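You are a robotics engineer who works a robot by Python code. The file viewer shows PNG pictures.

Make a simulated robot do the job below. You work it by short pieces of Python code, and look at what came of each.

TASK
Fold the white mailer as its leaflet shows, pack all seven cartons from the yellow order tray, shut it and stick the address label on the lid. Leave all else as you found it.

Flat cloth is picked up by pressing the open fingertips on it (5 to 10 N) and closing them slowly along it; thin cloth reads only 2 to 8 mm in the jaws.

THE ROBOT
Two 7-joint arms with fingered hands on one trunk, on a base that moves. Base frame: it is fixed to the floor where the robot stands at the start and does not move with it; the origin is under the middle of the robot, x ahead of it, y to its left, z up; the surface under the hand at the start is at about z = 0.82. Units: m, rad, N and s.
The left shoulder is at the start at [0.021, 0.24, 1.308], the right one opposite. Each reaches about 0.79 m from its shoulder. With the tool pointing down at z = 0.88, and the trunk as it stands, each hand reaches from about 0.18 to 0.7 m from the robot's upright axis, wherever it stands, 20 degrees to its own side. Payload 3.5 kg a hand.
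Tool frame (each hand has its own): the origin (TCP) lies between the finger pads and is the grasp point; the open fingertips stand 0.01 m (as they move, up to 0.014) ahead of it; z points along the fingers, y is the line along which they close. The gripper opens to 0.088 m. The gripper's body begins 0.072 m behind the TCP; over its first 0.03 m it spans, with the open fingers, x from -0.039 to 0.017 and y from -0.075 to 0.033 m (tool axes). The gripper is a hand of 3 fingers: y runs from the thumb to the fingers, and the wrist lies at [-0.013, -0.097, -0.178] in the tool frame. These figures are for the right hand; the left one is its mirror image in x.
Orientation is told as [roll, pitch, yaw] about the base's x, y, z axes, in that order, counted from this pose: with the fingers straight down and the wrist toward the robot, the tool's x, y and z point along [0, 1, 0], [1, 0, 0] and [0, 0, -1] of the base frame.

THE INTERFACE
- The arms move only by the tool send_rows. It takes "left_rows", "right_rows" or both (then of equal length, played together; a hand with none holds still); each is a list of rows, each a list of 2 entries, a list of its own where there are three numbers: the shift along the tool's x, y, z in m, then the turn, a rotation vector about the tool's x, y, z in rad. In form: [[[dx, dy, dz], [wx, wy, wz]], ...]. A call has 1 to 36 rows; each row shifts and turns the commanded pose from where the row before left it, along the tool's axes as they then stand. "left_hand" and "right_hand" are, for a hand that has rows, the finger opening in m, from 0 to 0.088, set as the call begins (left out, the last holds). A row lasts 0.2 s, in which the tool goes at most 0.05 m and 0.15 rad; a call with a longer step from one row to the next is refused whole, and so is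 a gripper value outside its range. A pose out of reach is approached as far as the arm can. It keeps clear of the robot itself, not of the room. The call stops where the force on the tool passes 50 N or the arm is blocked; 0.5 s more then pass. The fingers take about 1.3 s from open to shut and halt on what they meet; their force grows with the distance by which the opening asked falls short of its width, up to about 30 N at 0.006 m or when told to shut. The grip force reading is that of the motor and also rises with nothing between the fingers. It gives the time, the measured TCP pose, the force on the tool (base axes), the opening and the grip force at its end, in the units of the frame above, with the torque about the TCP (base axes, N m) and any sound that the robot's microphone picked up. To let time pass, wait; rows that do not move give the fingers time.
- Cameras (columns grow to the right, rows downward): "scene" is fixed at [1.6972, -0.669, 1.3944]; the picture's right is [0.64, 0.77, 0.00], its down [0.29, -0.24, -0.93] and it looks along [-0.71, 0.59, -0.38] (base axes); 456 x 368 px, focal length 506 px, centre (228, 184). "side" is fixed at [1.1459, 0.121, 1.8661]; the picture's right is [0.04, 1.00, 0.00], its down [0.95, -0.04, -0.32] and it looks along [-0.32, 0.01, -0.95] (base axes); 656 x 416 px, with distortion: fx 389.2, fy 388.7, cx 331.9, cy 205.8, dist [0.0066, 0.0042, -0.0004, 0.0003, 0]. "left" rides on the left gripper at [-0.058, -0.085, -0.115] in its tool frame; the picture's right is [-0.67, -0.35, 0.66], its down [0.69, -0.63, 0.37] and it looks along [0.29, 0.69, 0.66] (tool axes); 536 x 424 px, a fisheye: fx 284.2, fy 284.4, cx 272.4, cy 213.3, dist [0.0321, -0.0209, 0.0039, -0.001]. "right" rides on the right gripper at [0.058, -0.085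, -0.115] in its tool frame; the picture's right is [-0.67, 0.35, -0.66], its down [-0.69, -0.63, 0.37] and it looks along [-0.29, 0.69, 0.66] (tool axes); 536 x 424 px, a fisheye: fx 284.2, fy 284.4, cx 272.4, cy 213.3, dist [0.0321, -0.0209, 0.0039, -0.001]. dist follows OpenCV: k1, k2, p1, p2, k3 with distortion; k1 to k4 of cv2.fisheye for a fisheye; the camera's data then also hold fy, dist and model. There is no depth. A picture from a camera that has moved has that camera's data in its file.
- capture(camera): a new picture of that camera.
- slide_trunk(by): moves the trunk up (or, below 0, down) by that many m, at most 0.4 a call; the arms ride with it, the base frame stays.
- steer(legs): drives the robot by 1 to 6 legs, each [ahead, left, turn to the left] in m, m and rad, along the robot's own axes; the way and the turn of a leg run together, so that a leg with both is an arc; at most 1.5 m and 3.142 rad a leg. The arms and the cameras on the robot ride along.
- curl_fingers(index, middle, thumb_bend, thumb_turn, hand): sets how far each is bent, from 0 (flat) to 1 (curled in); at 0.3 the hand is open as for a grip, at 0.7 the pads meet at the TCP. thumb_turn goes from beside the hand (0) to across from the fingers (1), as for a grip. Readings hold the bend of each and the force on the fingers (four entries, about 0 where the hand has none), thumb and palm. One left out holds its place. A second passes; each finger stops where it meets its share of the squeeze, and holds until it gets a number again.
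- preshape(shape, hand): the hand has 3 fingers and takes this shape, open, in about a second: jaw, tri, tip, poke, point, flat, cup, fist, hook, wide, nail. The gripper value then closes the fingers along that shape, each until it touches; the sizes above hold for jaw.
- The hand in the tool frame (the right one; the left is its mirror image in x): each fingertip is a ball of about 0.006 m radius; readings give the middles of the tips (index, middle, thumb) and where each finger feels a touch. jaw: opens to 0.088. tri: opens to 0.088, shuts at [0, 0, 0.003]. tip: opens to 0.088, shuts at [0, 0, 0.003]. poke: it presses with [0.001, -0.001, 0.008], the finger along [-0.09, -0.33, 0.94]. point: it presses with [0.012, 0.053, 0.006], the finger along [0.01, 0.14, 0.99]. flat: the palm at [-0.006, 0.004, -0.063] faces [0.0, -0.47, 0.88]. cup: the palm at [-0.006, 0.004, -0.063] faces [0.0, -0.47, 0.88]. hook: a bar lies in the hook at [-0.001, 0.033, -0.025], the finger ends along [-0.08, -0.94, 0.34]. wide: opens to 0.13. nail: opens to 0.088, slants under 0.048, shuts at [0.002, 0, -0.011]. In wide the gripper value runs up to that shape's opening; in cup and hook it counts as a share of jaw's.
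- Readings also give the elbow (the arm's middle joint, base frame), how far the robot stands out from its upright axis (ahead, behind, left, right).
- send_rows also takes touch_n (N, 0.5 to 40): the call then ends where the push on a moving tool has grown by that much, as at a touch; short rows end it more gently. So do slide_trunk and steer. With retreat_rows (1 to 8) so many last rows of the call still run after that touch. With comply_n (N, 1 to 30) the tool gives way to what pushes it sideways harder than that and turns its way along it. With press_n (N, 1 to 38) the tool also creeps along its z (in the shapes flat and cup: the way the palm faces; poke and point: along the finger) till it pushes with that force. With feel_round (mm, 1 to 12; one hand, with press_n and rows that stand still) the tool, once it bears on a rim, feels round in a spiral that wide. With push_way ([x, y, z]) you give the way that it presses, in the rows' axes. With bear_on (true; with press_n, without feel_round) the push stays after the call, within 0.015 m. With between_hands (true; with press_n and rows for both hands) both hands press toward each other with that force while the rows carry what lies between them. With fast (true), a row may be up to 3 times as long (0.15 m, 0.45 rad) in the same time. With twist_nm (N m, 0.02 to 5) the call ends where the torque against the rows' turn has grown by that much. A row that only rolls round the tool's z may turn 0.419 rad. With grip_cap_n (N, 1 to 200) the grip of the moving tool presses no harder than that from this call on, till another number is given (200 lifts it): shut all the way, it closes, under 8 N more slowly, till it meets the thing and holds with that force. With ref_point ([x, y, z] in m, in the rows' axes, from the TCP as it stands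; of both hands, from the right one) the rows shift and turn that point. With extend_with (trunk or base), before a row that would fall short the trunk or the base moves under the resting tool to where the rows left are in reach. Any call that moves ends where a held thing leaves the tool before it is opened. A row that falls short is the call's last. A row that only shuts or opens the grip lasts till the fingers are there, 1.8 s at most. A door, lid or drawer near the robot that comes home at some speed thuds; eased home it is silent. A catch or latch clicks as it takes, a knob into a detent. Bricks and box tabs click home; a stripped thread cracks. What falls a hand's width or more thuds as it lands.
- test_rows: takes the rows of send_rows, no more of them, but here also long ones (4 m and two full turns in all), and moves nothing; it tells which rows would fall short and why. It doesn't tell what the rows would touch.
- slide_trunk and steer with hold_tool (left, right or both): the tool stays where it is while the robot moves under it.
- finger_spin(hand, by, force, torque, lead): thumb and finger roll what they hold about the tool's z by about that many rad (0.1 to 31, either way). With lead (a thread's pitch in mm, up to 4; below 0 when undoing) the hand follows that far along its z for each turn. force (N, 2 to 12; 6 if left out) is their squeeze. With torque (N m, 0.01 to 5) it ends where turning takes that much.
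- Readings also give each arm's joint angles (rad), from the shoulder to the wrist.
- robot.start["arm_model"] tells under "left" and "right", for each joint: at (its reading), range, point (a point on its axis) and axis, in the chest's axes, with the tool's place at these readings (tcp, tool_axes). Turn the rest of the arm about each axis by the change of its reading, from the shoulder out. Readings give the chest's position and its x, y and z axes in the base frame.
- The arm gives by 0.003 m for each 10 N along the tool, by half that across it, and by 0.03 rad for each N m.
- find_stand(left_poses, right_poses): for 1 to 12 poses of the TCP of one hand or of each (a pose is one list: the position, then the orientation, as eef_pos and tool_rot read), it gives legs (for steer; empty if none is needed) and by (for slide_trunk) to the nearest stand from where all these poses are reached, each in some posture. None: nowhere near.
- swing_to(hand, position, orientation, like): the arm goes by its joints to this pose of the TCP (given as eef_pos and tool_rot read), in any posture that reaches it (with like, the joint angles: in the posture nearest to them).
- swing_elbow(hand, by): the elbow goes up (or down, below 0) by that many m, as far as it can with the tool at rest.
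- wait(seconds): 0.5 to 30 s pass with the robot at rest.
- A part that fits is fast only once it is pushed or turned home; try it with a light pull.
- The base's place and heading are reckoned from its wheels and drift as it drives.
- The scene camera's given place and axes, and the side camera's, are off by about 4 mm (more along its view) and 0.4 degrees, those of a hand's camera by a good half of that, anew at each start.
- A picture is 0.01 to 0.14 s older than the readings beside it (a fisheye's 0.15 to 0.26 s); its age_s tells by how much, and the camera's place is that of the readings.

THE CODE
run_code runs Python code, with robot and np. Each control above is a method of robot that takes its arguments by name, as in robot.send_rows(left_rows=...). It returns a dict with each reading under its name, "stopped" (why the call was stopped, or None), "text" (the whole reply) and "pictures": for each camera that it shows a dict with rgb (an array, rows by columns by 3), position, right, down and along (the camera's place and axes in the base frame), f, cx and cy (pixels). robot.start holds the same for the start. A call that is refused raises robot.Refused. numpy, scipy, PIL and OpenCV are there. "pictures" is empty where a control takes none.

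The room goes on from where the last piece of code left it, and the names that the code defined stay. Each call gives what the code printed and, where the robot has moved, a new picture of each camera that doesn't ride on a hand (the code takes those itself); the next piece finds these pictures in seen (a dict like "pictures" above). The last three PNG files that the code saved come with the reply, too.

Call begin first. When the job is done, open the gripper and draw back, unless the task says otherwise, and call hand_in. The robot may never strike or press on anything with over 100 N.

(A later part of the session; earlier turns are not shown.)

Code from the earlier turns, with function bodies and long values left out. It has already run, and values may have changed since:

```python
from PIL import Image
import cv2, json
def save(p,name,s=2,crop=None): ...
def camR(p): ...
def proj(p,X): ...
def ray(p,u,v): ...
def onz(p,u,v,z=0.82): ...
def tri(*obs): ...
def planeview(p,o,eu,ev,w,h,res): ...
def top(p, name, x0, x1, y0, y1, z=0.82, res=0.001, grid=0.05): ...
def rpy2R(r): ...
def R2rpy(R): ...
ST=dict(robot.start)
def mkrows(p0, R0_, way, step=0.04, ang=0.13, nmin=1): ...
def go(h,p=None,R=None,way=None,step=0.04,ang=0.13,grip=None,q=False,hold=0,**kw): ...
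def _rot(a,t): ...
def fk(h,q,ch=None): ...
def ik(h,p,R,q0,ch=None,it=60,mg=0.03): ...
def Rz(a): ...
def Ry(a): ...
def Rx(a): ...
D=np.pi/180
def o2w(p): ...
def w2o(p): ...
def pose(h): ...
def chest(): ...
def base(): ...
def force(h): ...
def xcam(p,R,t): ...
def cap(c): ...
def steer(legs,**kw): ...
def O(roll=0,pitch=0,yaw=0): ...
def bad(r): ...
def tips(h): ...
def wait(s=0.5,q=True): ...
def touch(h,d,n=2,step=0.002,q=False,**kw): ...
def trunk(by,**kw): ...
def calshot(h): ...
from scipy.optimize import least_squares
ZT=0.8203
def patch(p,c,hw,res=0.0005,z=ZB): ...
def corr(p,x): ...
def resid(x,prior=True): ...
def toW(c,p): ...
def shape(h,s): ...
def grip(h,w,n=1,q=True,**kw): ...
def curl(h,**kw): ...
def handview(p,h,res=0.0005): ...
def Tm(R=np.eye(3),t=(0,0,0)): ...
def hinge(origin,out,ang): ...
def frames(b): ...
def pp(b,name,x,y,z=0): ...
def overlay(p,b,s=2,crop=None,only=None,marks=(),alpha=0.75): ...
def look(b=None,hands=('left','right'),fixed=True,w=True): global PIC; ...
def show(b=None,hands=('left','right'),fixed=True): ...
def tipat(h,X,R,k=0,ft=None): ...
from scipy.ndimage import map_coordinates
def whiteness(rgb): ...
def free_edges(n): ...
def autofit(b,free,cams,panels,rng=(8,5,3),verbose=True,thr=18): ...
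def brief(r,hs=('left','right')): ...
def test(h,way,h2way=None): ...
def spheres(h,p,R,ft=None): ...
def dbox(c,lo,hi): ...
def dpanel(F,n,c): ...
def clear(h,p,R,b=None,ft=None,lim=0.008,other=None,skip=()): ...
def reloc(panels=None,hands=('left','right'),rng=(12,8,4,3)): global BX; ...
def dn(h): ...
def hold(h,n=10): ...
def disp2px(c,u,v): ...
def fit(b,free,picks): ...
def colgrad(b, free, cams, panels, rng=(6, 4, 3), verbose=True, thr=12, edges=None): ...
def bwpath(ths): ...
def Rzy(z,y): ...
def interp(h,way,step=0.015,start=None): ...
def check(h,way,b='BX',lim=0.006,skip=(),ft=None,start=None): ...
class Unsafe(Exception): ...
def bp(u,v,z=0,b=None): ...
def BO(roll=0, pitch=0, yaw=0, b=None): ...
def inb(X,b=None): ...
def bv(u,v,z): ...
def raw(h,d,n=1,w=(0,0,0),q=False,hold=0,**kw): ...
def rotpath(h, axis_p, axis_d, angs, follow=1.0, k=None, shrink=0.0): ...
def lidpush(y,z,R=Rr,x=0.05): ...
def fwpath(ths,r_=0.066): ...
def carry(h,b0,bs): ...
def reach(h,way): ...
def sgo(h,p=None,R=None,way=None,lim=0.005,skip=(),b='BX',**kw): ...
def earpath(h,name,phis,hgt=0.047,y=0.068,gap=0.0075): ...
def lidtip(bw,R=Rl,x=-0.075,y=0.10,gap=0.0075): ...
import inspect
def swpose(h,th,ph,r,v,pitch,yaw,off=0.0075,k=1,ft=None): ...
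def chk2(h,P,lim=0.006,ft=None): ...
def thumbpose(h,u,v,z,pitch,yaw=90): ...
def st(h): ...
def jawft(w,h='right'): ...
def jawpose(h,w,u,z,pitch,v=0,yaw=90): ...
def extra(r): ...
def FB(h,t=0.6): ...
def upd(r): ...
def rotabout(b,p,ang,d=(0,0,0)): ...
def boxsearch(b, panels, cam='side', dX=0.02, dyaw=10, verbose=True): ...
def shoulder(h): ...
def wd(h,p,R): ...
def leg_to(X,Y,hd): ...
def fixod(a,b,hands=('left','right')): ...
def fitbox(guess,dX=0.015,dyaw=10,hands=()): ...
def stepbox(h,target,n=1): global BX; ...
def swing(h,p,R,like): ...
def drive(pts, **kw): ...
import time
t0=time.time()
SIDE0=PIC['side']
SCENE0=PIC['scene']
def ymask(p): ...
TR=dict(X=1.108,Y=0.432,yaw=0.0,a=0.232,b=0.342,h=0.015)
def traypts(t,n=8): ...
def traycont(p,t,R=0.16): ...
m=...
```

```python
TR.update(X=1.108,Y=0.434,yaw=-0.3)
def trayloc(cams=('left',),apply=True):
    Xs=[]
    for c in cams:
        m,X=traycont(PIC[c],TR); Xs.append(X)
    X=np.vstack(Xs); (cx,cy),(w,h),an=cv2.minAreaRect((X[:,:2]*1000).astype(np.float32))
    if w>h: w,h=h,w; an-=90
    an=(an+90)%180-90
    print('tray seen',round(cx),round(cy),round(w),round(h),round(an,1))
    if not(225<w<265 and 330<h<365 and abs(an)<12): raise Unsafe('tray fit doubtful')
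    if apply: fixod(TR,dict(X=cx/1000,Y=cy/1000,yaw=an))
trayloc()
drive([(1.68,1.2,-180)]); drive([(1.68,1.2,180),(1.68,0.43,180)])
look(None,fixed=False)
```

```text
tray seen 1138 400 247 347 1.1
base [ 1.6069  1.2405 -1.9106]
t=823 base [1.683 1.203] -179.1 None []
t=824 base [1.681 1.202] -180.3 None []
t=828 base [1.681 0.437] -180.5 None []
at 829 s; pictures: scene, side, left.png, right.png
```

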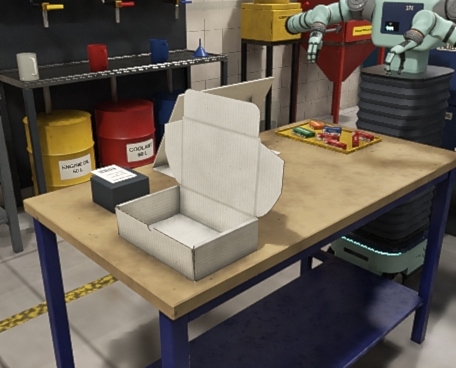

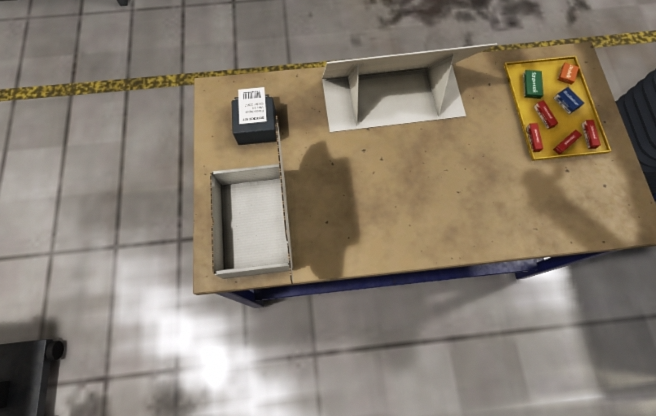

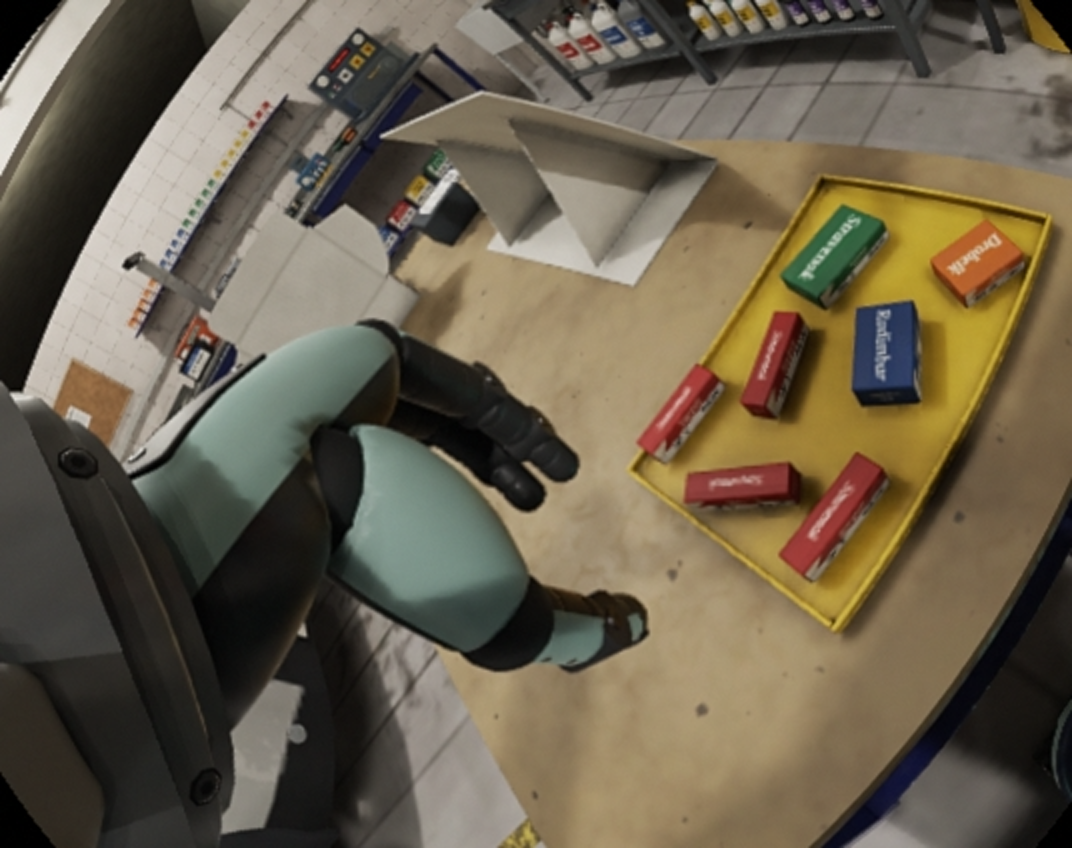

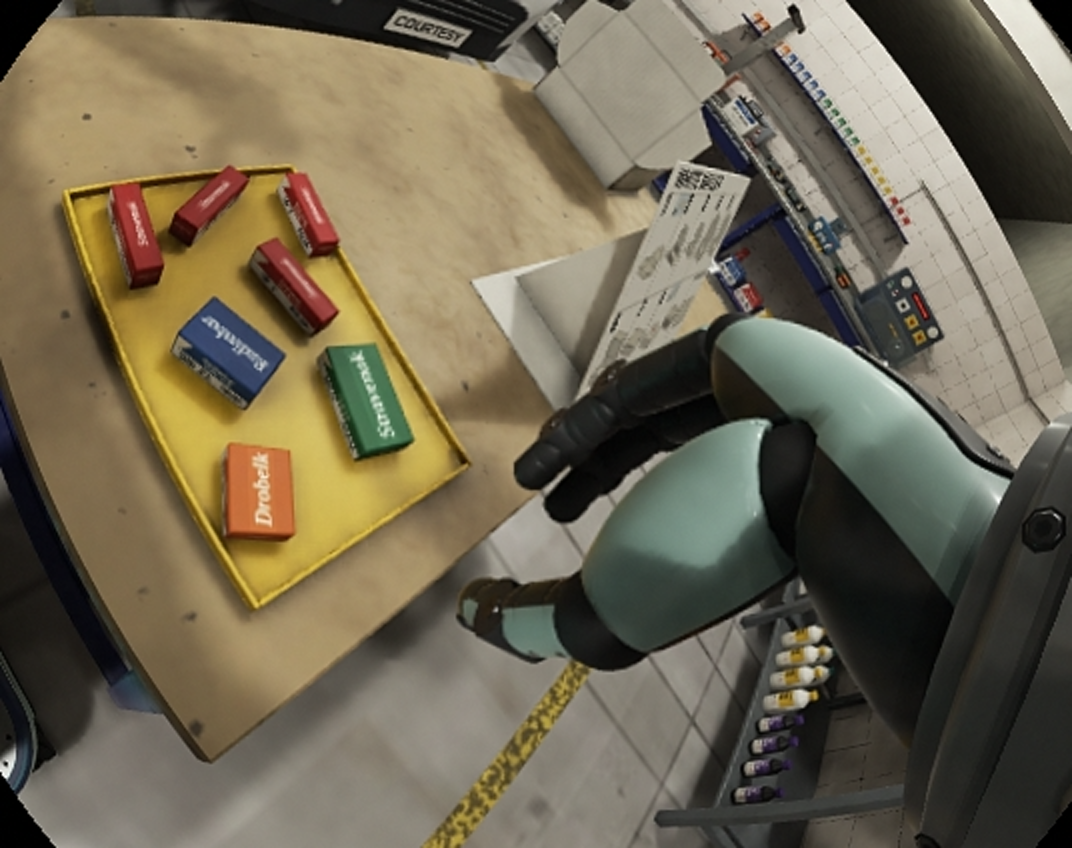

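```python
trayloc(('left',),False); trayloc(('right',),False); trayloc(('left','right'))
ZF=ZT+0.003
CT={'orange':dict(X=1.175,Y=0.536,yaw=59,L=0.057,W=0.041,H=0.028),'blue':dict(X=1.148,Y=0.442,yaw=117,L=0.068,W=0.045,H=0.03),'green':dict(X=1.055,Y=0.511,yaw=77,L=0.086,W=0.049,H=0.028),
 'red1':dict(X=1.18,Y=0.324,yaw=85,L=0.083,W=0.025,H=0.026),'red2':dict(X=1.103,Y=0.305,yaw=31,L=0.083,W=0.025,H=0.026),'red3':dict(X=1.066,Y=0.404,yaw=104,L=0.083,W=0.025,H=0.026),'red4':dict(X=1.013,Y=0.331,yaw=86,L=0.083,W=0.025,H=0.026)}
def cT(c):
    T=np.eye(4); T[:3,:3]=Rz(c['yaw']*D); T[:3,3]=[c['X'],c['Y'],c.get('z',ZF)]; return T
def cedges(c,cam):
    # silhouette edges in unit coords
    T=cT(c); q=(np.linalg.inv(T)@np.r_[cam,1])[:3]; hs=np.array([c['L']/2,c['W']/2,c['H']/2]); q=q-[0,0,c['H']/2]
    E=[]
    for ax in range(3):
        i,j=[k for k in range(3) if k!=ax]
        for si in(-1,1):
            for sj in(-1,1):
                vi=si*q[i]>hs[i]; vj=sj*q[j]>hs[j]
                if vi!=vj:
                    a=np.zeros(3); a[i]=si;a[j]=sj; b=a.copy(); a[ax]=-1;b[ax]=1; E.append((a,b))
    return E
def cw(c,U): return (np.atleast_2d(U)*[c['L']/2,c['W']/2,c['H']/2]+[0,0,c['H']/2])@Rz(c['yaw']*D).T+[c['X'],c['Y'],c.get('z',ZF)]
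def cfit(c,free,cams,rng=(7,4,2.5),name=''):
    c=dict(c); sc=np.array([0.5 if k=='yaw' else 0.001 for k in free])
    I={k:cv2.GaussianBlur(PIC[k]['rgb'].astype(np.float32),(0,0),0.6) for k in cams}
    for r in rng:
        T=[]
        for k in cams:
            p=PIC[k]; U=[];Ut=[]
            for a,b in cedges(c,p['position']):
                m=max(2,int(np.linalg.norm(cw(c,a)-cw(c,b))/0.004))
                for f in 0.12+0.76*(np.arange(m)+0.5)/m: U.append(a+f*(b-a)); Ut.append(a+(f+0.01)*(b-a))
            U=np.array(U); q=proj(p,cw(c,U)); t=proj(p,cw(c,np.array(Ut)))-q; t/=np.linalg.norm(t,axis=1)[:,None]+1e-9; nn=np.c_[t[:,1],-t[:,0]]
            ss=np.arange(-r-1,r+1.01,0.25); Q=q[:,None]+ss[None,:,None]*nn[:,None]
            v=np.stack([map_coordinates(I[k][...,j],[Q[...,1],Q[...,0]],order=1,cval=np.nan) for j in range(3)],-1)
            g=np.linalg.norm(v[:,:-8]-v[:,8:],axis=-1); ok=np.isfinite(g).all(1); g=np.nan_to_num(g); kk=g.argmax(1)
            ok&=(g.max(1)>25)&(kk>0)&(kk<g.shape[1]-1); T.append((p,U,ok,q+ss[kk+4][:,None]*nn,nn))
        def res(x):
            cc=dict(c)
            for k,d,s in zip(free,x,sc): cc[k]=c[k]+d*s
            return np.r_[np.concatenate([((proj(p,cw(cc,U))-tq)*nn).sum(1)[ok] for p,U,ok,tq,nn in T]),x*0.05]
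        s=least_squares(res,np.zeros(len(free)),loss='cauchy',f_scale=0.8)
        for k,d,s_ in zip(free,s.x,sc): c[k]=float(c[k]+d*s_)
    print(name,{k:round(c[k],1 if k=='yaw' else 4) for k in free},[int(t[2].sum()) for t in T],round(float(np.median(np.abs(s.fun))),2))
    return c
def cdraw(p,cs,s=2,im=None):
    if im is None: im=cv2.resize(p['rgb'],None,fx=s,fy=s,interpolation=cv2.INTER_CUBIC)
    im=np.ascontiguousarray(im)
    for c in cs:
        top_=[(np.array([a,b,1.]),np.array([e,f,1.])) for (a,b),(e,f) in [((-1,-1),(1,-1)),((1,-1),(1,1)),((1,1),(-1,1)),((-1,1),(-1,-1))]]
        for a,b in cedges(c,p['position'])+top_:
            q=(proj(p,cw(c,np.linspace(a,b,5)))+0.5)*s-0.5
            if np.isfinite(q).all() and np.abs(q).max()<5000: cv2.polylines(im,[np.round(q*8).astype(np.int32)],False,(0,255,255),1,cv2.LINE_AA,3)
    return im
for n in CT: CT[n]=cfit(cfit(CT[n],['X','Y','yaw'],['left','right'],rng=(8,5),name=n),['X','Y','yaw','L','W','H'],['left','right'],rng=(4,2.5,2),name=n)
Image.fromarray(np.hstack([cdraw(PIC['left'],CT.values(),3)[220:980,900:],cdraw(PIC['right'],CT.values(),3)[200:960,60:760]])).save('a.png')
```

```text
tray seen 1126 427 240 347 0.3
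tray seen 1130 425 235 344 0.4
tray seen 1127 427 241 348 0.6
base [ 1.6623  0.4358 -3.1656]
orange {'X': 1.1775, 'Y': 0.5371, 'yaw': 59.5} [43, 60] 2.79
orange {'X': 1.177, 'Y': 0.5374, 'yaw': 59.4, 'L': 0.0554, 'W': 0.0415, 'H': 0.0169} [41, 49] 0.36
blue {'X': 1.1485, 'Y': 0.4403, 'yaw': 116.9} [68, 67] 0.76
blue {'X': 1.1466, 'Y': 0.4392, 'yaw': 115.4, 'L': 0.0696, 'W': 0.0392, 'H': 0.025} [65, 63] 0.52
green {'X': 1.0483, 'Y': 0.5126, 'yaw': 73.6} [69, 72] 1.7
green {'X': 1.0422, 'Y': 0.5161, 'yaw': 79.0, 'L': 0.0898, 'W': 0.0687, 'H': 0.0182} [70, 54] 0.37
red1 {'X': 1.1798, 'Y': 0.3203, 'yaw': 84.8} [57, 62] 0.96
red1 {'X': 1.177, 'Y': 0.3201, 'yaw': 84.8, 'L': 0.0855, 'W': 0.0201, 'H': 0.0233} [54, 58] 0.47
red2 {'X': 1.1035, 'Y': 0.3018, 'yaw': 33.8} [54, 59] 1.1
red2 {'X': 1.1057, 'Y': 0.3005, 'yaw': 32.2, 'L': 0.083, 'W': 0.0287, 'H': 0.0272} [58, 40] 0.43
red3 {'X': 1.0652, 'Y': 0.4003, 'yaw': 103.6} [62, 49] 0.64
red3 {'X': 1.0657, 'Y': 0.4003, 'yaw': 103.9, 'L': 0.0843, 'W': 0.0229, 'H': 0.023} [62, 53] 0.3
red4 {'X': 1.0118, 'Y': 0.3291, 'yaw': 89.7} [55, 54] 1.23
red4 {'X': 1.0106, 'Y': 0.3288, 'yaw': 85.1, 'L': 0.0852, 'W': 0.0229, 'H': 0.0219} [54, 53] 0.36
at 829 s; pictures: a.png
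```

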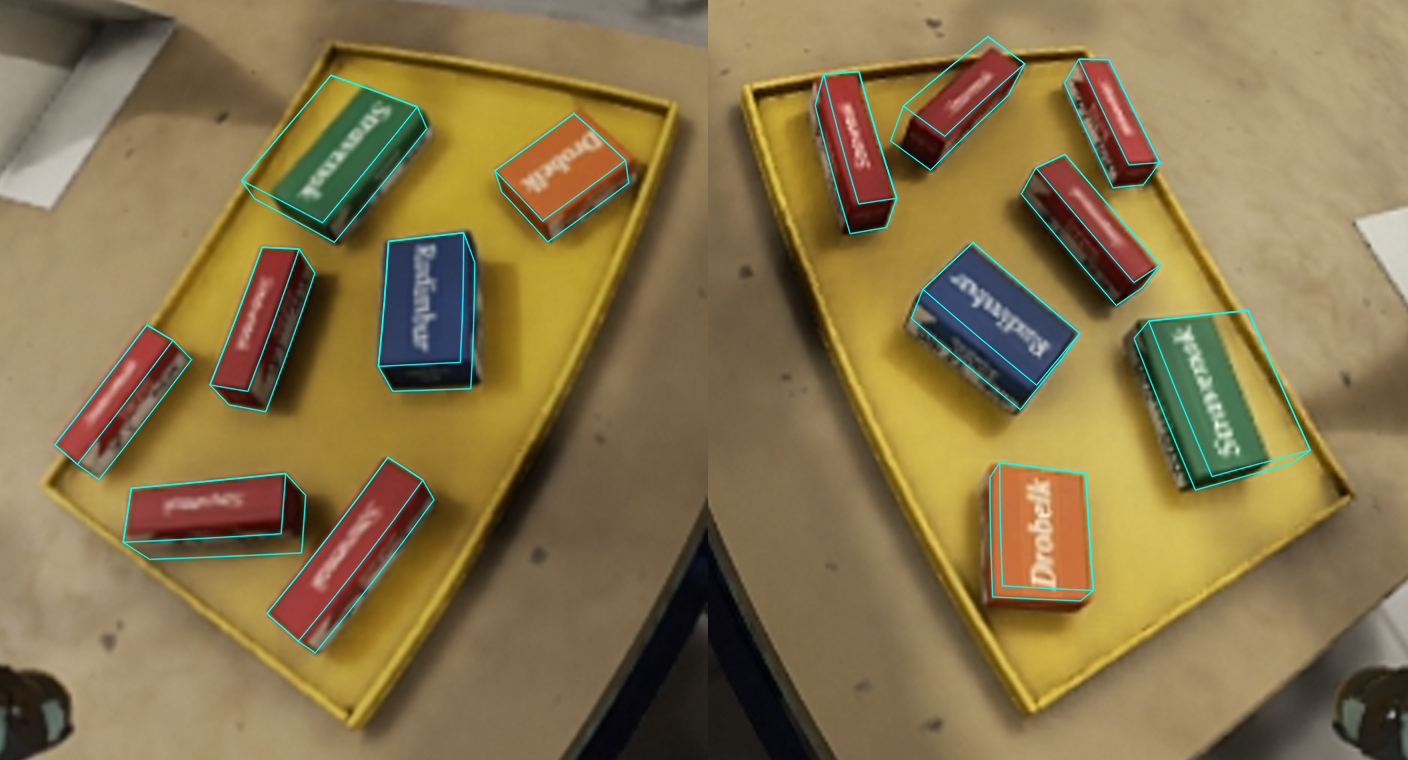

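```python
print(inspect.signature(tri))
Lp=lambda x,y:((x+900+0.5)/3-0.5,(y+220+0.5)/3-0.5); Rp=lambda x,y:((x-708+60+0.5)/3-0.5,(y+200+0.5)/3-0.5)
def tri2(a,b):
    pa,pb=PIC['left'],PIC['right']; da=ray(pa,*a); db=ray(pb,*b); da=da/np.linalg.norm(da); db=db/np.linalg.norm(db)
    t=np.linalg.lstsq(np.c_[da,-db],pb['position']-pa['position'],rcond=None)[0]; A=pa['position']+t[0]*da; B=pb['position']+t[1]*db
    return (A+B)/2,np.linalg.norm(A-B)
picks={'orange':[((580,111),(1092,600)),((633,163),(987,605)),((543,226),(988,465)),((497,172),(1087,470))],
'green':[((365,88),(1270,458)),((425,111),(1185,488)),((330,225),(1140,318)),((272,190),(1217,315))],
'blue':[((388,241),(1080,334)),((470,232),(1025,400)),((472,365),(912,297)),((380,366),(973,243))],
'red2':[((286,474),(903,118)),((286,522),(935,142)),((125,533),(1024,64)),((132,488),(993,47))]}
for n,pk in picks.items():
    r=[tri2(Lp(*a),Rp(*b)) for a,b in pk]; X=np.array([x for x,e in r]); c=X.mean(0)
    e1=(X[0]+X[1]-X[2]-X[3])/2; e2=(X[1]+X[2]-X[0]-X[3])/2
    print(n,np.round(c,4),'L',round(np.linalg.norm(e1),4),'W',round(np.linalg.norm(e2),4),'yaw',round(np.degrees(np.arctan2(e1[1],e1[0]))%180,1),'z',np.round(X[:,2]-ZT,4),np.round([e for x,e in r],4))
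    CT[n].update(X=c[0],Y=c[1],L=np.linalg.norm(e1),W=np.linalg.norm(e2),H=c[2]-ZF,yaw=np.degrees(np.arctan2(e1[1],e1[0]))%180)
for n in CT:
    if n.startswith('red'): CT[n].update(L=0.0845,W=0.023,H=0.023); CT[n]=cfit(CT[n],['X','Y','yaw'],['left','right'],rng=(2.5,2),name=n)
Image.fromarray(np.hstack([cdraw(PIC['left'],CT.values(),3)[220:980,900:],cdraw(PIC['right'],CT.values(),3)[200:960,60:760]])).save('a.png')
Image.fromarray(cdraw(SIDE0,CT.values(),7)[350:1200,3450:4350]).save('b.png')
```

```text
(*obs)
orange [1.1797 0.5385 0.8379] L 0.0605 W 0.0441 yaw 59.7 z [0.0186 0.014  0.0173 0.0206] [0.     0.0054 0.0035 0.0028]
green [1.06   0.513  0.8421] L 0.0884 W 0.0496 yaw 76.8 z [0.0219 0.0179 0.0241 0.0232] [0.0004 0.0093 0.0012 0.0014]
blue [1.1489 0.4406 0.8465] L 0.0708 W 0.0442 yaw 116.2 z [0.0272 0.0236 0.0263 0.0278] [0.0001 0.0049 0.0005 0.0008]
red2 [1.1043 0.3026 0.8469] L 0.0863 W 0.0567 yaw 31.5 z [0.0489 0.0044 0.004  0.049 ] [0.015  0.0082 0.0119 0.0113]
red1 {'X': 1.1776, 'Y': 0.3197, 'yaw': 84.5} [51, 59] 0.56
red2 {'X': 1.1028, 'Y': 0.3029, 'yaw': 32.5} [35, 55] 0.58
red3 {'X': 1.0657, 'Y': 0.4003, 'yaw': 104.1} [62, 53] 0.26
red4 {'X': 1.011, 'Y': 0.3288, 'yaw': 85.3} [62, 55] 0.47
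at 829 s; pictures: a.png, b.png
```

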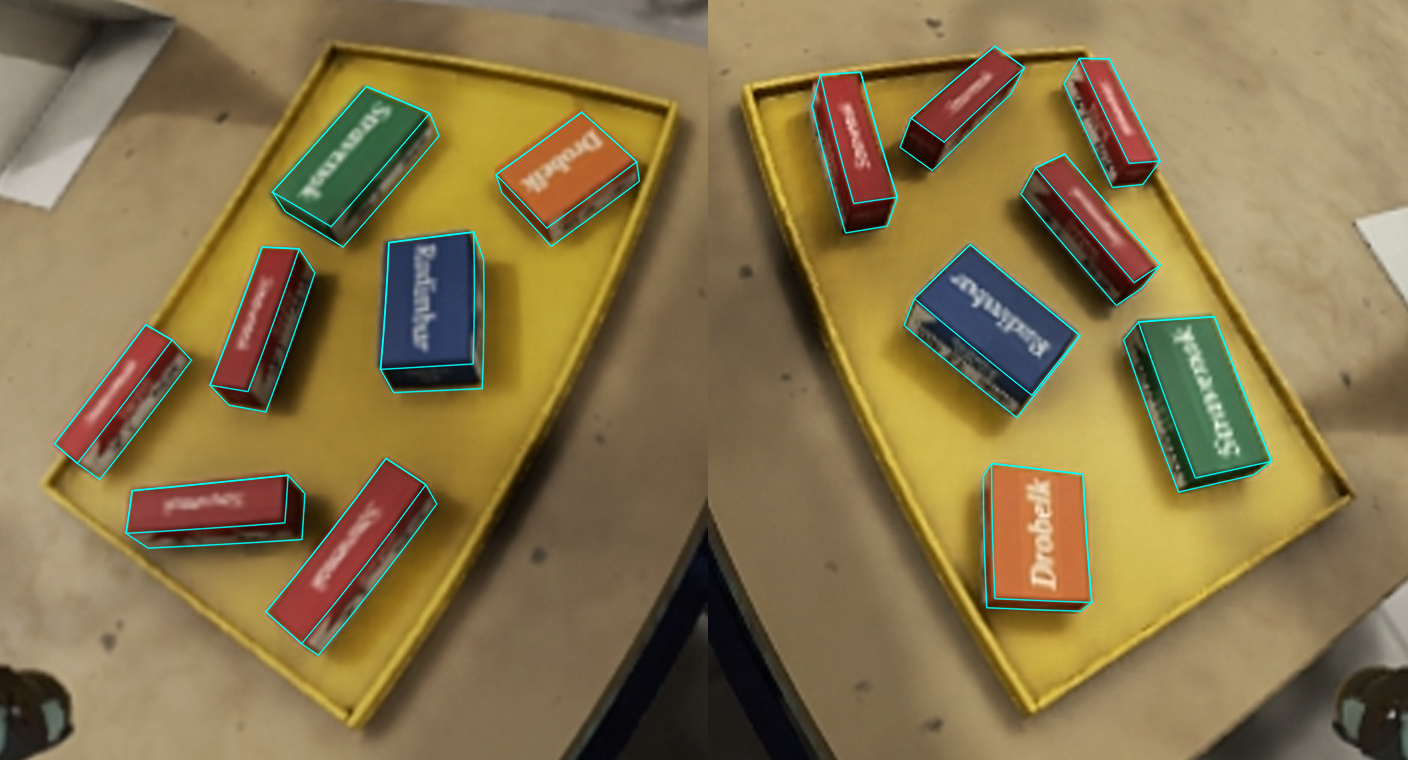

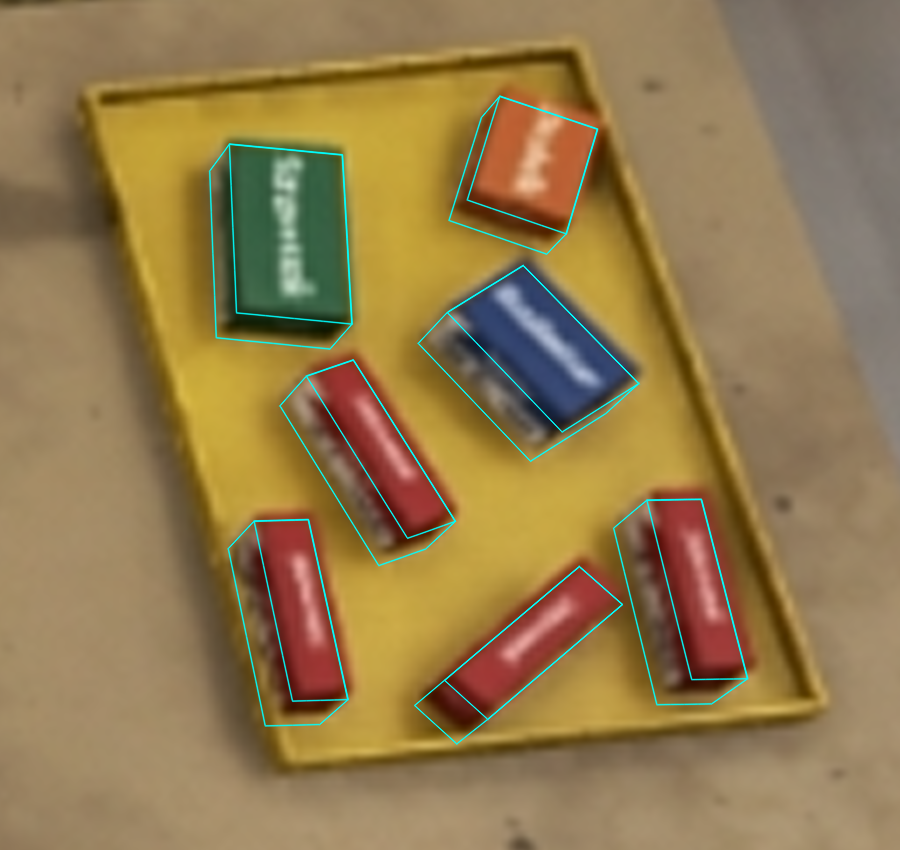

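```python
for n,(L,W_,H) in dict(orange=(0.06,0.043,0.018),green=(0.087,0.049,0.021),blue=(0.07,0.044,0.024)).items(): CT[n].update(L=L,W=W_,H=H)
trunk(-0.085)
drive([(1.625,0.43,180)])
look(None,fixed=False); trayloc(('left','right'))
def relp(h):
    b=base(); p,R=pose(h); return Rz(-b[2])@(p-[b[0],b[1],0]),Rz(-b[2])@R
def absp(rp,rR):
    b=base(); return Rz(b[2])@np.array(rp)+[b[0],b[1],0],Rz(b[2])@rR
HOME={'left':(np.array([0.43,0.19,1.02]),O(0,-5,-15)),'right':(np.array([0.43,-0.19,1.02]),O(0,-5,15))}
def graspR(c,hd):
    y=min([c['yaw']+90,c['yaw']-90,c['yaw']+270],key=lambda a:abs(a-hd)); return O(0,0,y)
def hover(h,n,z=0.05,**kw):
    c=CT[n]; R=graspR(c,180); m=1 if h=='right' else -1
    p=np.array([c['X'],c['Y'],ZT+z])+R[:,0]*0.001*m
    sgo(h,way=[(p+[0,0,0.05],R),(p,R)],b=None,grip=c['W']+0.016,**kw)
hover('left','red2',0.06)
look(None,fixed=False,hands=('left',))
c=cfit(CT['red2'],['X','Y','yaw'],['left'],rng=(6,3,2))
Image.fromarray(cdraw(PIC['left'],CT.values(),2)).save('left.png')
```

```text
t=830.4 stop=None
 l p=[1.2297, 0.2537, 0.9987] rpy=[-0.2, -5.4, 163.7] F=[0.3, 0.3, 0.5] w=0.0380 g=0.1 ff=[0.0, 0.0, 0.0, 0.0, 0.0, 0.1] q=[0.79, 1.25, -0.67, 2.42, 1.27, -1.56, 1.5] el=[1.45, -0.05, 1.13]
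 r p=[1.2385, 0.6179, 0.9979] rpy=[-0.4, -4.8, -161.4] F=[-0.0, -0.3, -0.3] w=0.0304 g=0.0 ff=[0.0, 0.0, 0.0, 0.0, 0.0, 0.0] q=[0.92, 1.22, -0.79, 2.39, 1.28, -1.52, 1.45] el=[1.45, 0.93, 1.14]
chest [1.658 0.438 1.186] [-0.994  0.028 -0.102] [-0.262, 0.193] [0.48, 0.261, 0.563, 0.551] elbows [ 1.4459604  -0.05393593  1.1287    ] [1.45253476 0.92845846 1.1363    ]
t=832 base [1.62  0.429] -180.2 None []
tray seen 1104 435 244 358 -0.6
base [ 1.6238  0.4305 -3.1398]
t=834.7 stop=None
 l p=[1.1039, 0.3011, 0.881] rpy=[-0.1, 0.0, 122.3] F=[-0.2, 0.3, -0.8] w=0.0373 g=0.1 ff=[0.1, 0.1, 0.1, 0.0, 0.0, 0.0] q=[0.89, 0.83, -0.82, 1.63, 1.57, -1.16, 0.1] el=[1.36, 0.02, 1.06]
 {'X': 1.1014, 'Y': 0.3021, 'yaw': 33.2} [51] 0.47
at 835 s; pictures: scene, side, right.png, left.png
```

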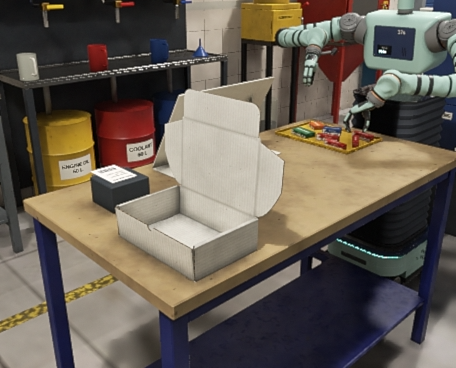

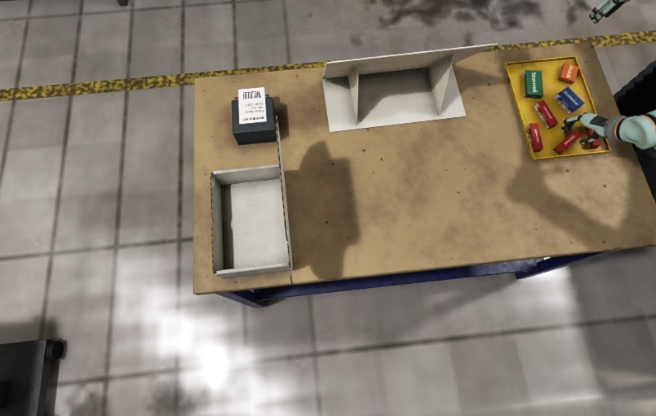

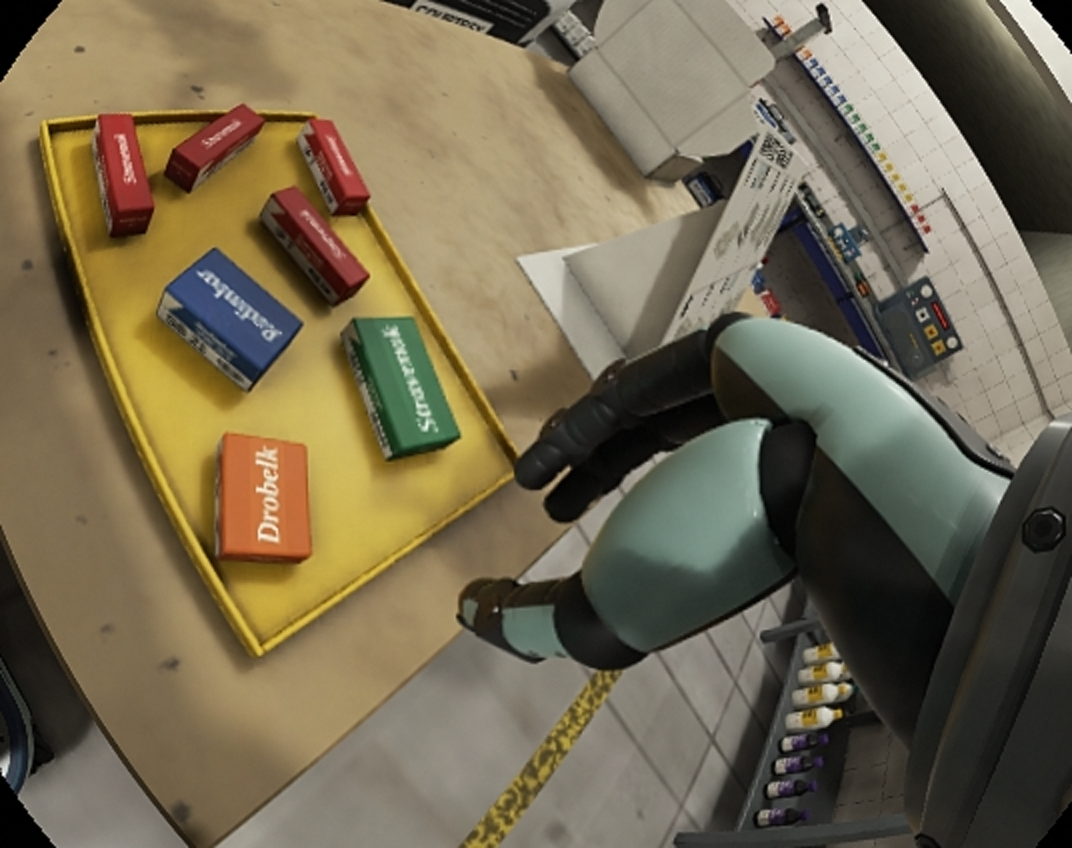

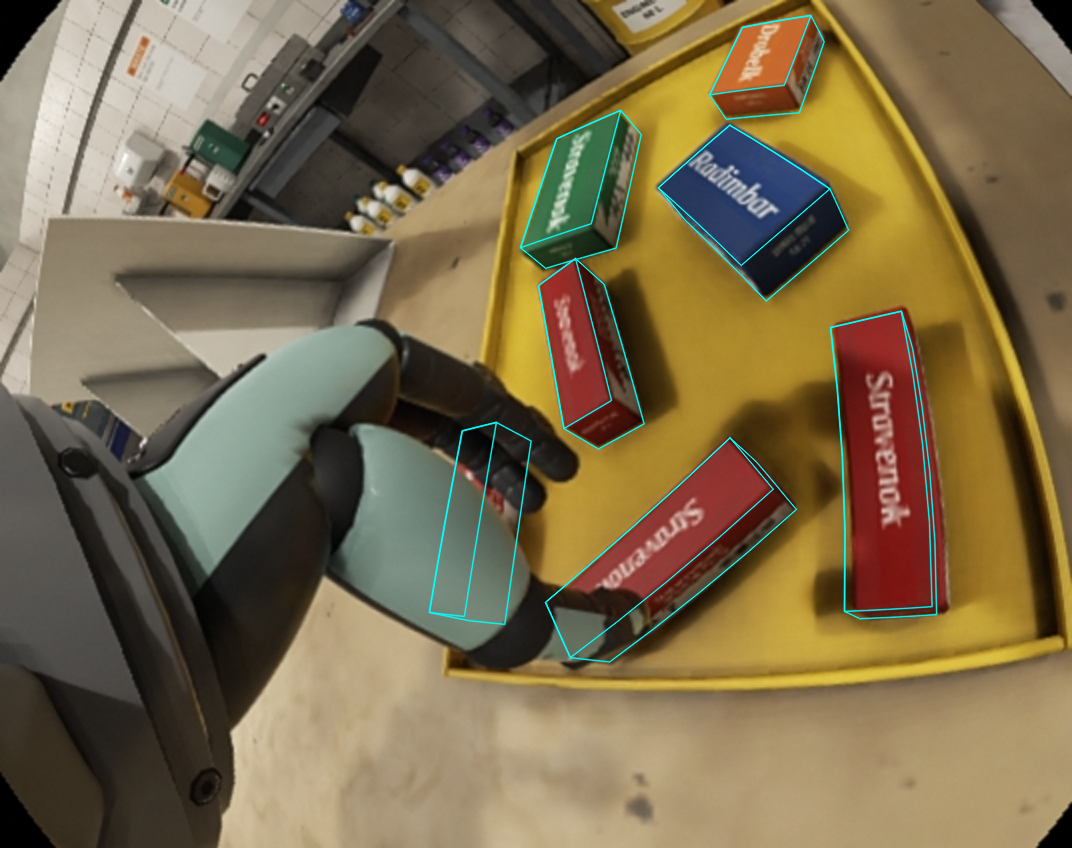

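```python
CT['red2'].update(X=c['X']*0.5+CT['red2']['X']*0.5,Y=c['Y']*0.5+CT['red2']['Y']*0.5)
c=CT['red2']; R=graspR(c,180)
go('left',np.array([c['X'],c['Y'],ZT+0.04])-R[:,0]*0.001,R,step=0.01,q=True)
r=touch('left',[0,0,-0.032],n=2.5,step=0.003)
print('tip z',[round(t[2]-ZT,4) for t in tips('left')],ST.get('left_touch'))
```

```text
t=838.9 stop=stopped in row 11 (left hand): the force on the tool changed by as much as was asked; the 
 l p=[1.1021, 0.3038, 0.8343] rpy=[-0.2, 0.1, 122.6] F=[0.1, -0.2, -0.1] w=0.0378 g=0.0 ff=[0.0, 0.1, 0.0, 0.0, 0.0, 0.0] q=[0.83, 0.76, -0.84, 1.54, 1.5, -1.08, 0.0] el=[1.37, 0.03, 1.04]
tip z [np.float64(0.0102), np.float64(0.0101), np.float64(0.0112)] [[-0.0029, -0.0001, 0.0031], [0.0094, 0.0021, 0.0044], [-0.0006, -0.0019, 0.0021]]
at 839 s; pictures: scene, side
```

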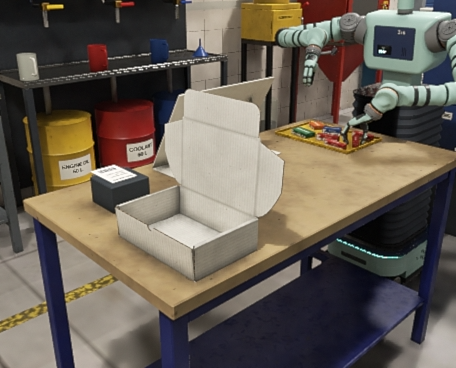

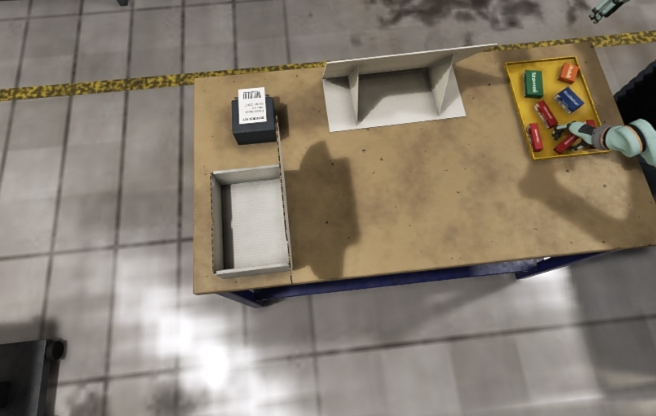

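```python
HELD={}
def closelift(h,n,z=0.8385,cap_=8):
    p,R=pose(h); go(h,np.array([p[0],p[1],z]),R,step=0.004,q=True)
    grip(h,0.0,n=4,grip_cap_n=cap_); wait(0.6); p,R=pose(h); f0=wait(0.5)[h+'_mean force']
    print(n,'w',ST[h+'_gripper_width'],ST[h+'_finger forces'],ST[h+'_fingertips'],'z',round(p[2],4))
    HELD[h]=dict(n=n,z=p[2])
    raw(h,[0,0,0.024],n=4,q=True); raw(h,[0,0,0.04],n=2,q=True)
    f1=wait(1.0)[h+'_mean force']; print('lifted w',ST[h+'_gripper_width'],ST[h+'_finger forces'],'F',f0,f1)
closelift('left','red2')
look(None,fixed=False,hands=('left',))
```

```text
red2 w 0.016 [7.1, 2.1, 0.0, 0.0, 9.3, 0.0] [[-0.0048, 0.0116, 0.0034], [0.0102, 0.0142, 0.003], [0.0009, -0.0195, 0.0035]] z 0.8381
lifted w 0.016 [7.0, 1.5, 0.1, 0.0, 8.5, 0.0] F [0.21, -0.11, 0.72] [0.11, 0.02, -0.56]
at 846 s; pictures: scene, side, left.png
```

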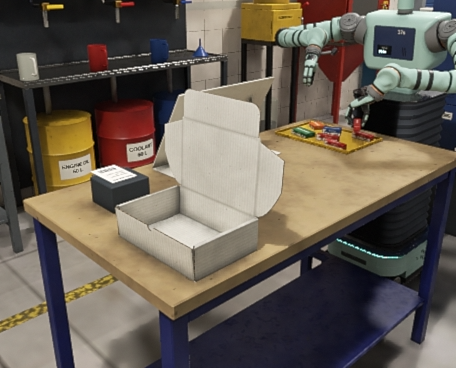

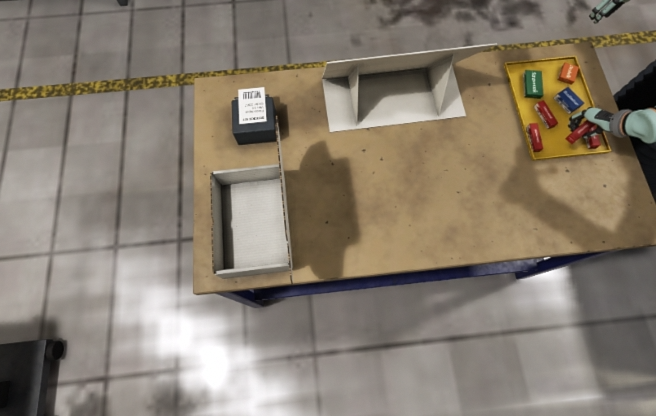

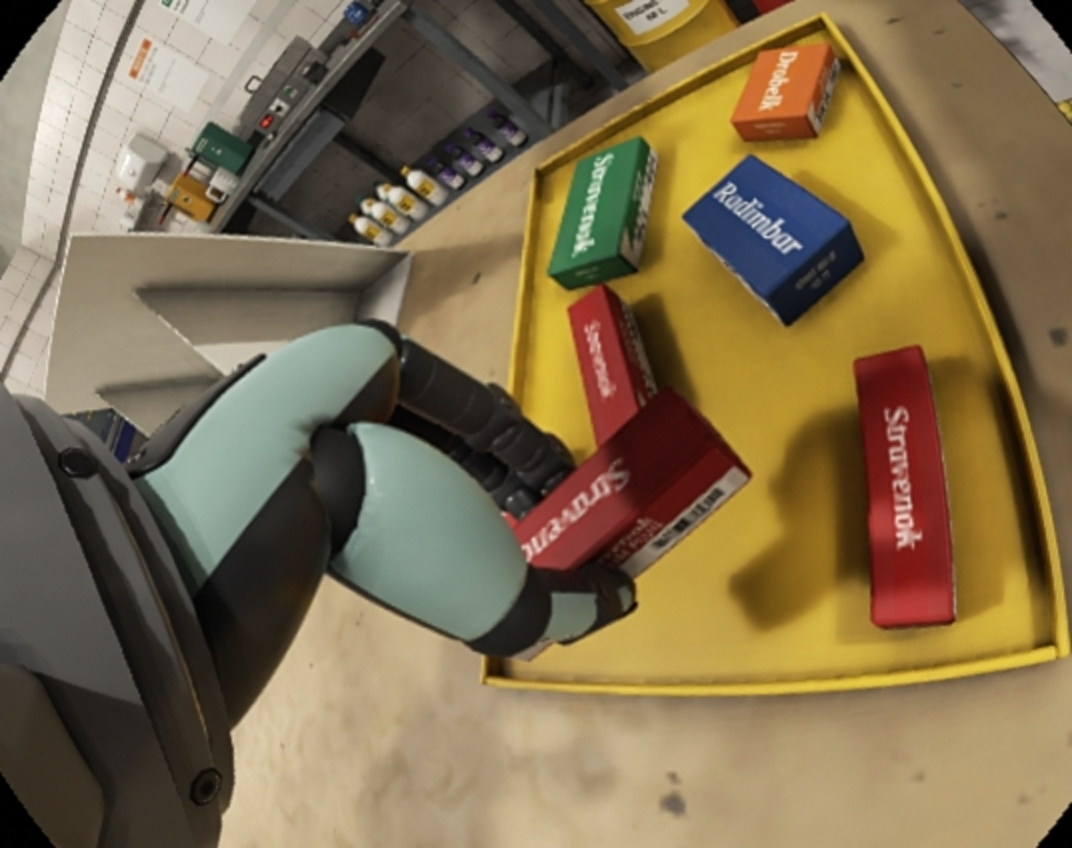

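```python
def home(h,**kw):
    p,R=pose(h); P,Q=absp(*HOME[h]); sgo(h,way=[(np.array([p[0],p[1],max(p[2],0.96)]),R),(P,Q)],step=0.03,ang=0.1,q=True,**kw)
def pick(h,n,z=0.8385,refit=True,dw=0.016):
    global c
    c=CT[n]; R=graspR(c,180); m=1 if h=='right' else -1
    p=np.array([c['X'],c['Y'],ZT+0.07])+R[:,0]*0.001*m
    sgo(h,way=[(p+[0,0,0.04],R),(p,R)],b=None,grip=c['W']+dw,q=True,grip_cap_n=8)
    look(None,fixed=False,hands=(h,))
    c2=cfit(c,['X','Y','yaw'],[h],rng=(4,3,2),name=n)
    Image.fromarray(cdraw(PIC[h],[CT[k] for k in CT if k not in DONE],2)).save(h+'.png')
    d=np.array([c2['X']-c['X'],c2['Y']-c['Y'],0])
    if np.linalg.norm(d)>0.006: raise Unsafe('carton fit off')
    p=p+d*0.6
    go(h,np.array([p[0],p[1],ZT+0.04]),R,step=0.012,q=True)
    r=go(h,np.array([p[0],p[1],z]),R,step=0.004,touch_n=3,q=True)
    if r['stopped'] and pose(h)[0][2]>z+0.002: brief(r,(h,)); raise Unsafe('touched early')
    closelift(h,n,z); DONE.append(n)
DONE=['red2']
home('left',b=None)
pick('right','orange',z=0.8365)
look(None,fixed=False)
```

```text
orange {'X': 1.1818, 'Y': 0.5402, 'yaw': 59.4} [43] 0.23
orange w 0.0402 [5.0, 2.8, 0.0, 0.0, 7.7, 0.0] [[0.0045, 0.0264, 0.0027], [-0.0087, 0.0251, 0.0025], [0.0, -0.0279, 0.003]] z 0.8364
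lifted w 0.0397 [4.9, 3.0, 0.0, 0.1, 7.9, 0.0] F [-0.11, -0.44, -0.26] [0.03, 0.12, -0.31]
at 861 s; pictures: scene, side, left.png, right.png
```

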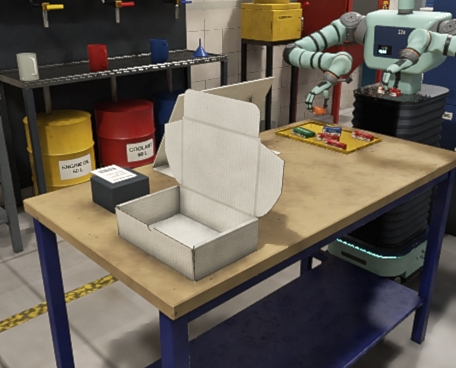

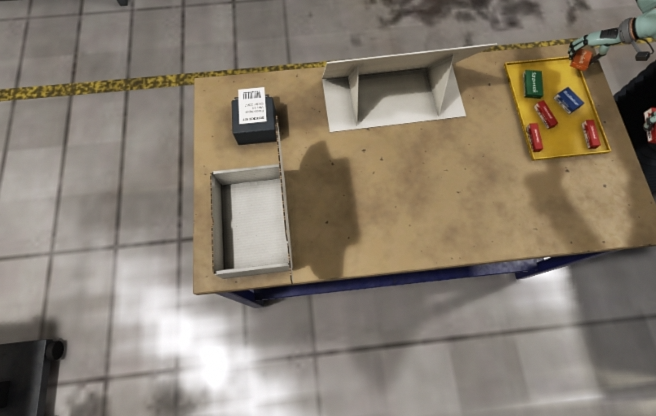

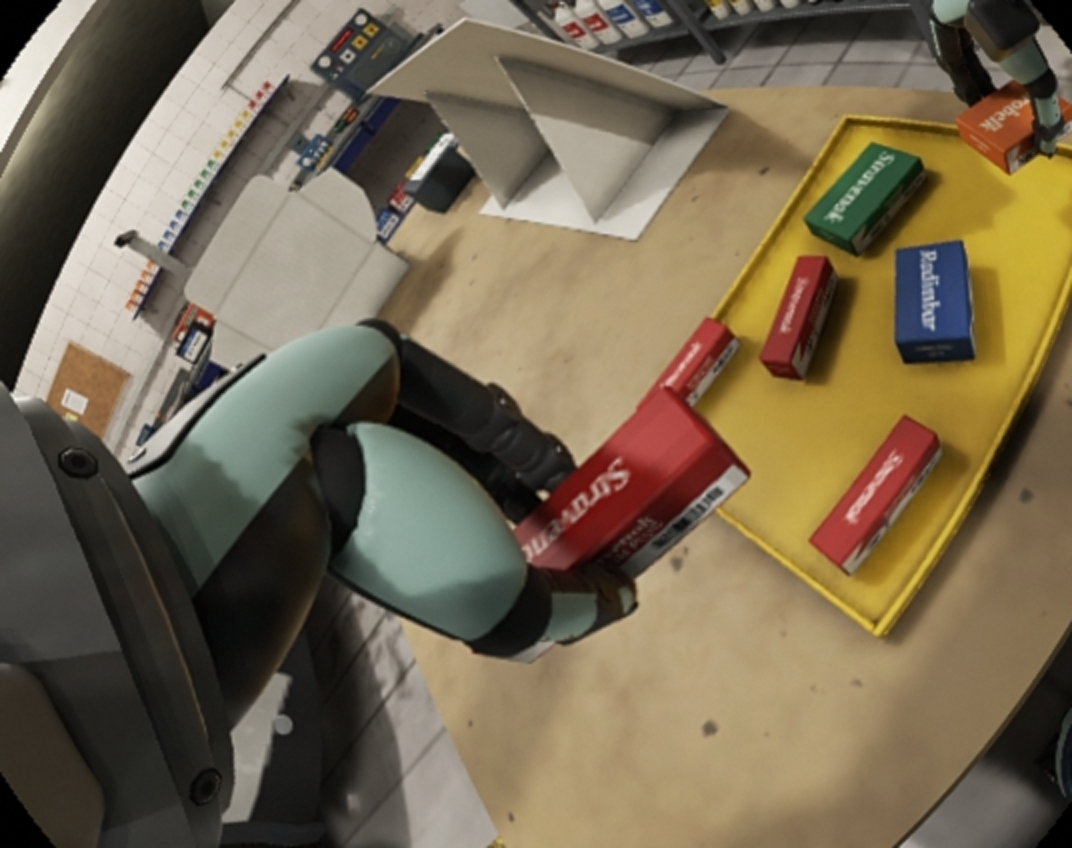

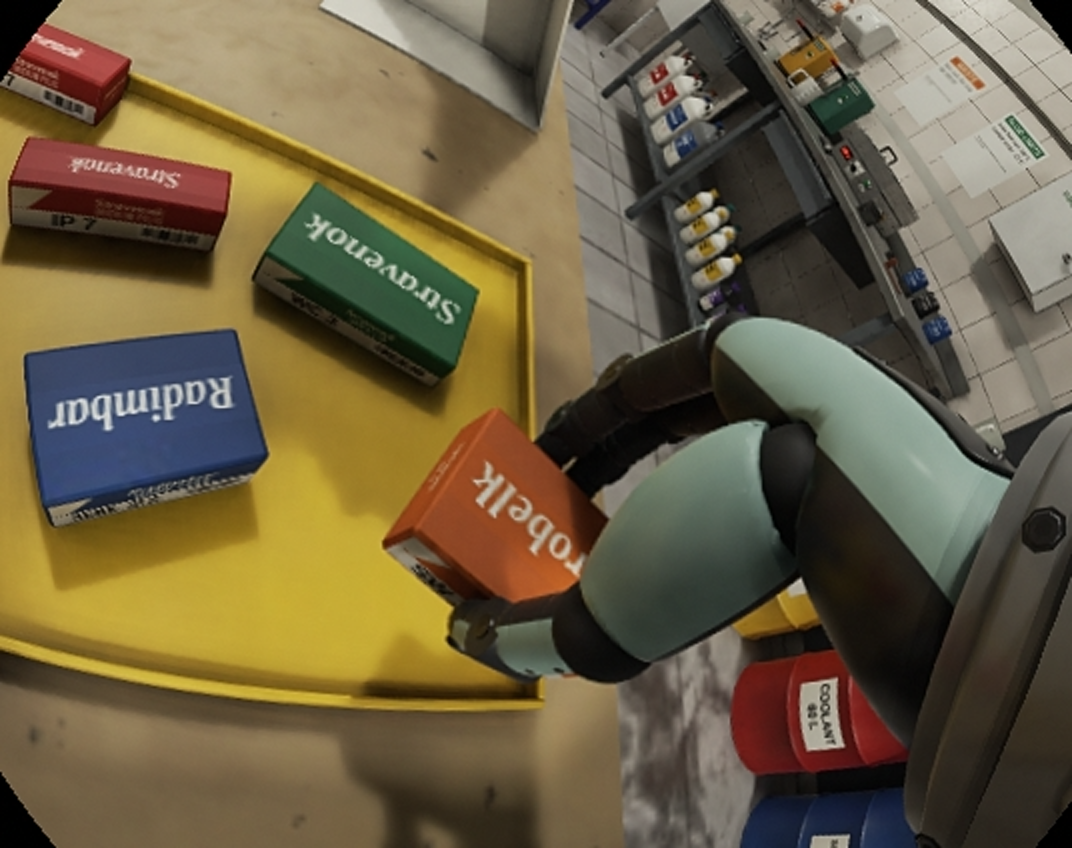

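```python
def heldc(h):
    p,R=pose(h); H=HELD[h]; c=dict(CT[H['n']]); ft=np.array(ST[h+'_fingertips']); cy=(ft[:2,1].mean()+ft[2,1])/2
    q=p+R@np.array([0,cy,0]); c.update(X=q[0],Y=q[1],yaw=np.degrees(np.arctan2(R[1,0],R[0,0])),z=ZF+p[2]-H['z']); return c
Image.fromarray(cdraw(PIC['right'],[heldc('right')],2)).save('right.png')
home('right',b=None)
print(ST['left_gripper_width'],ST['right_gripper_width'],ST['stands out'],ST['left_joint angles'],ST['right_joint angles'])
```

```text
0.0166 0.0397 [0.489, 0.258, 0.561, 0.555] [0.941, 1.304, -0.745, 2.391, 1.358, -1.525, 1.511] [0.864, 1.197, -0.642, 2.382, 1.375, -1.658, 1.508]
at 865 s; pictures: scene, side, right.png
```

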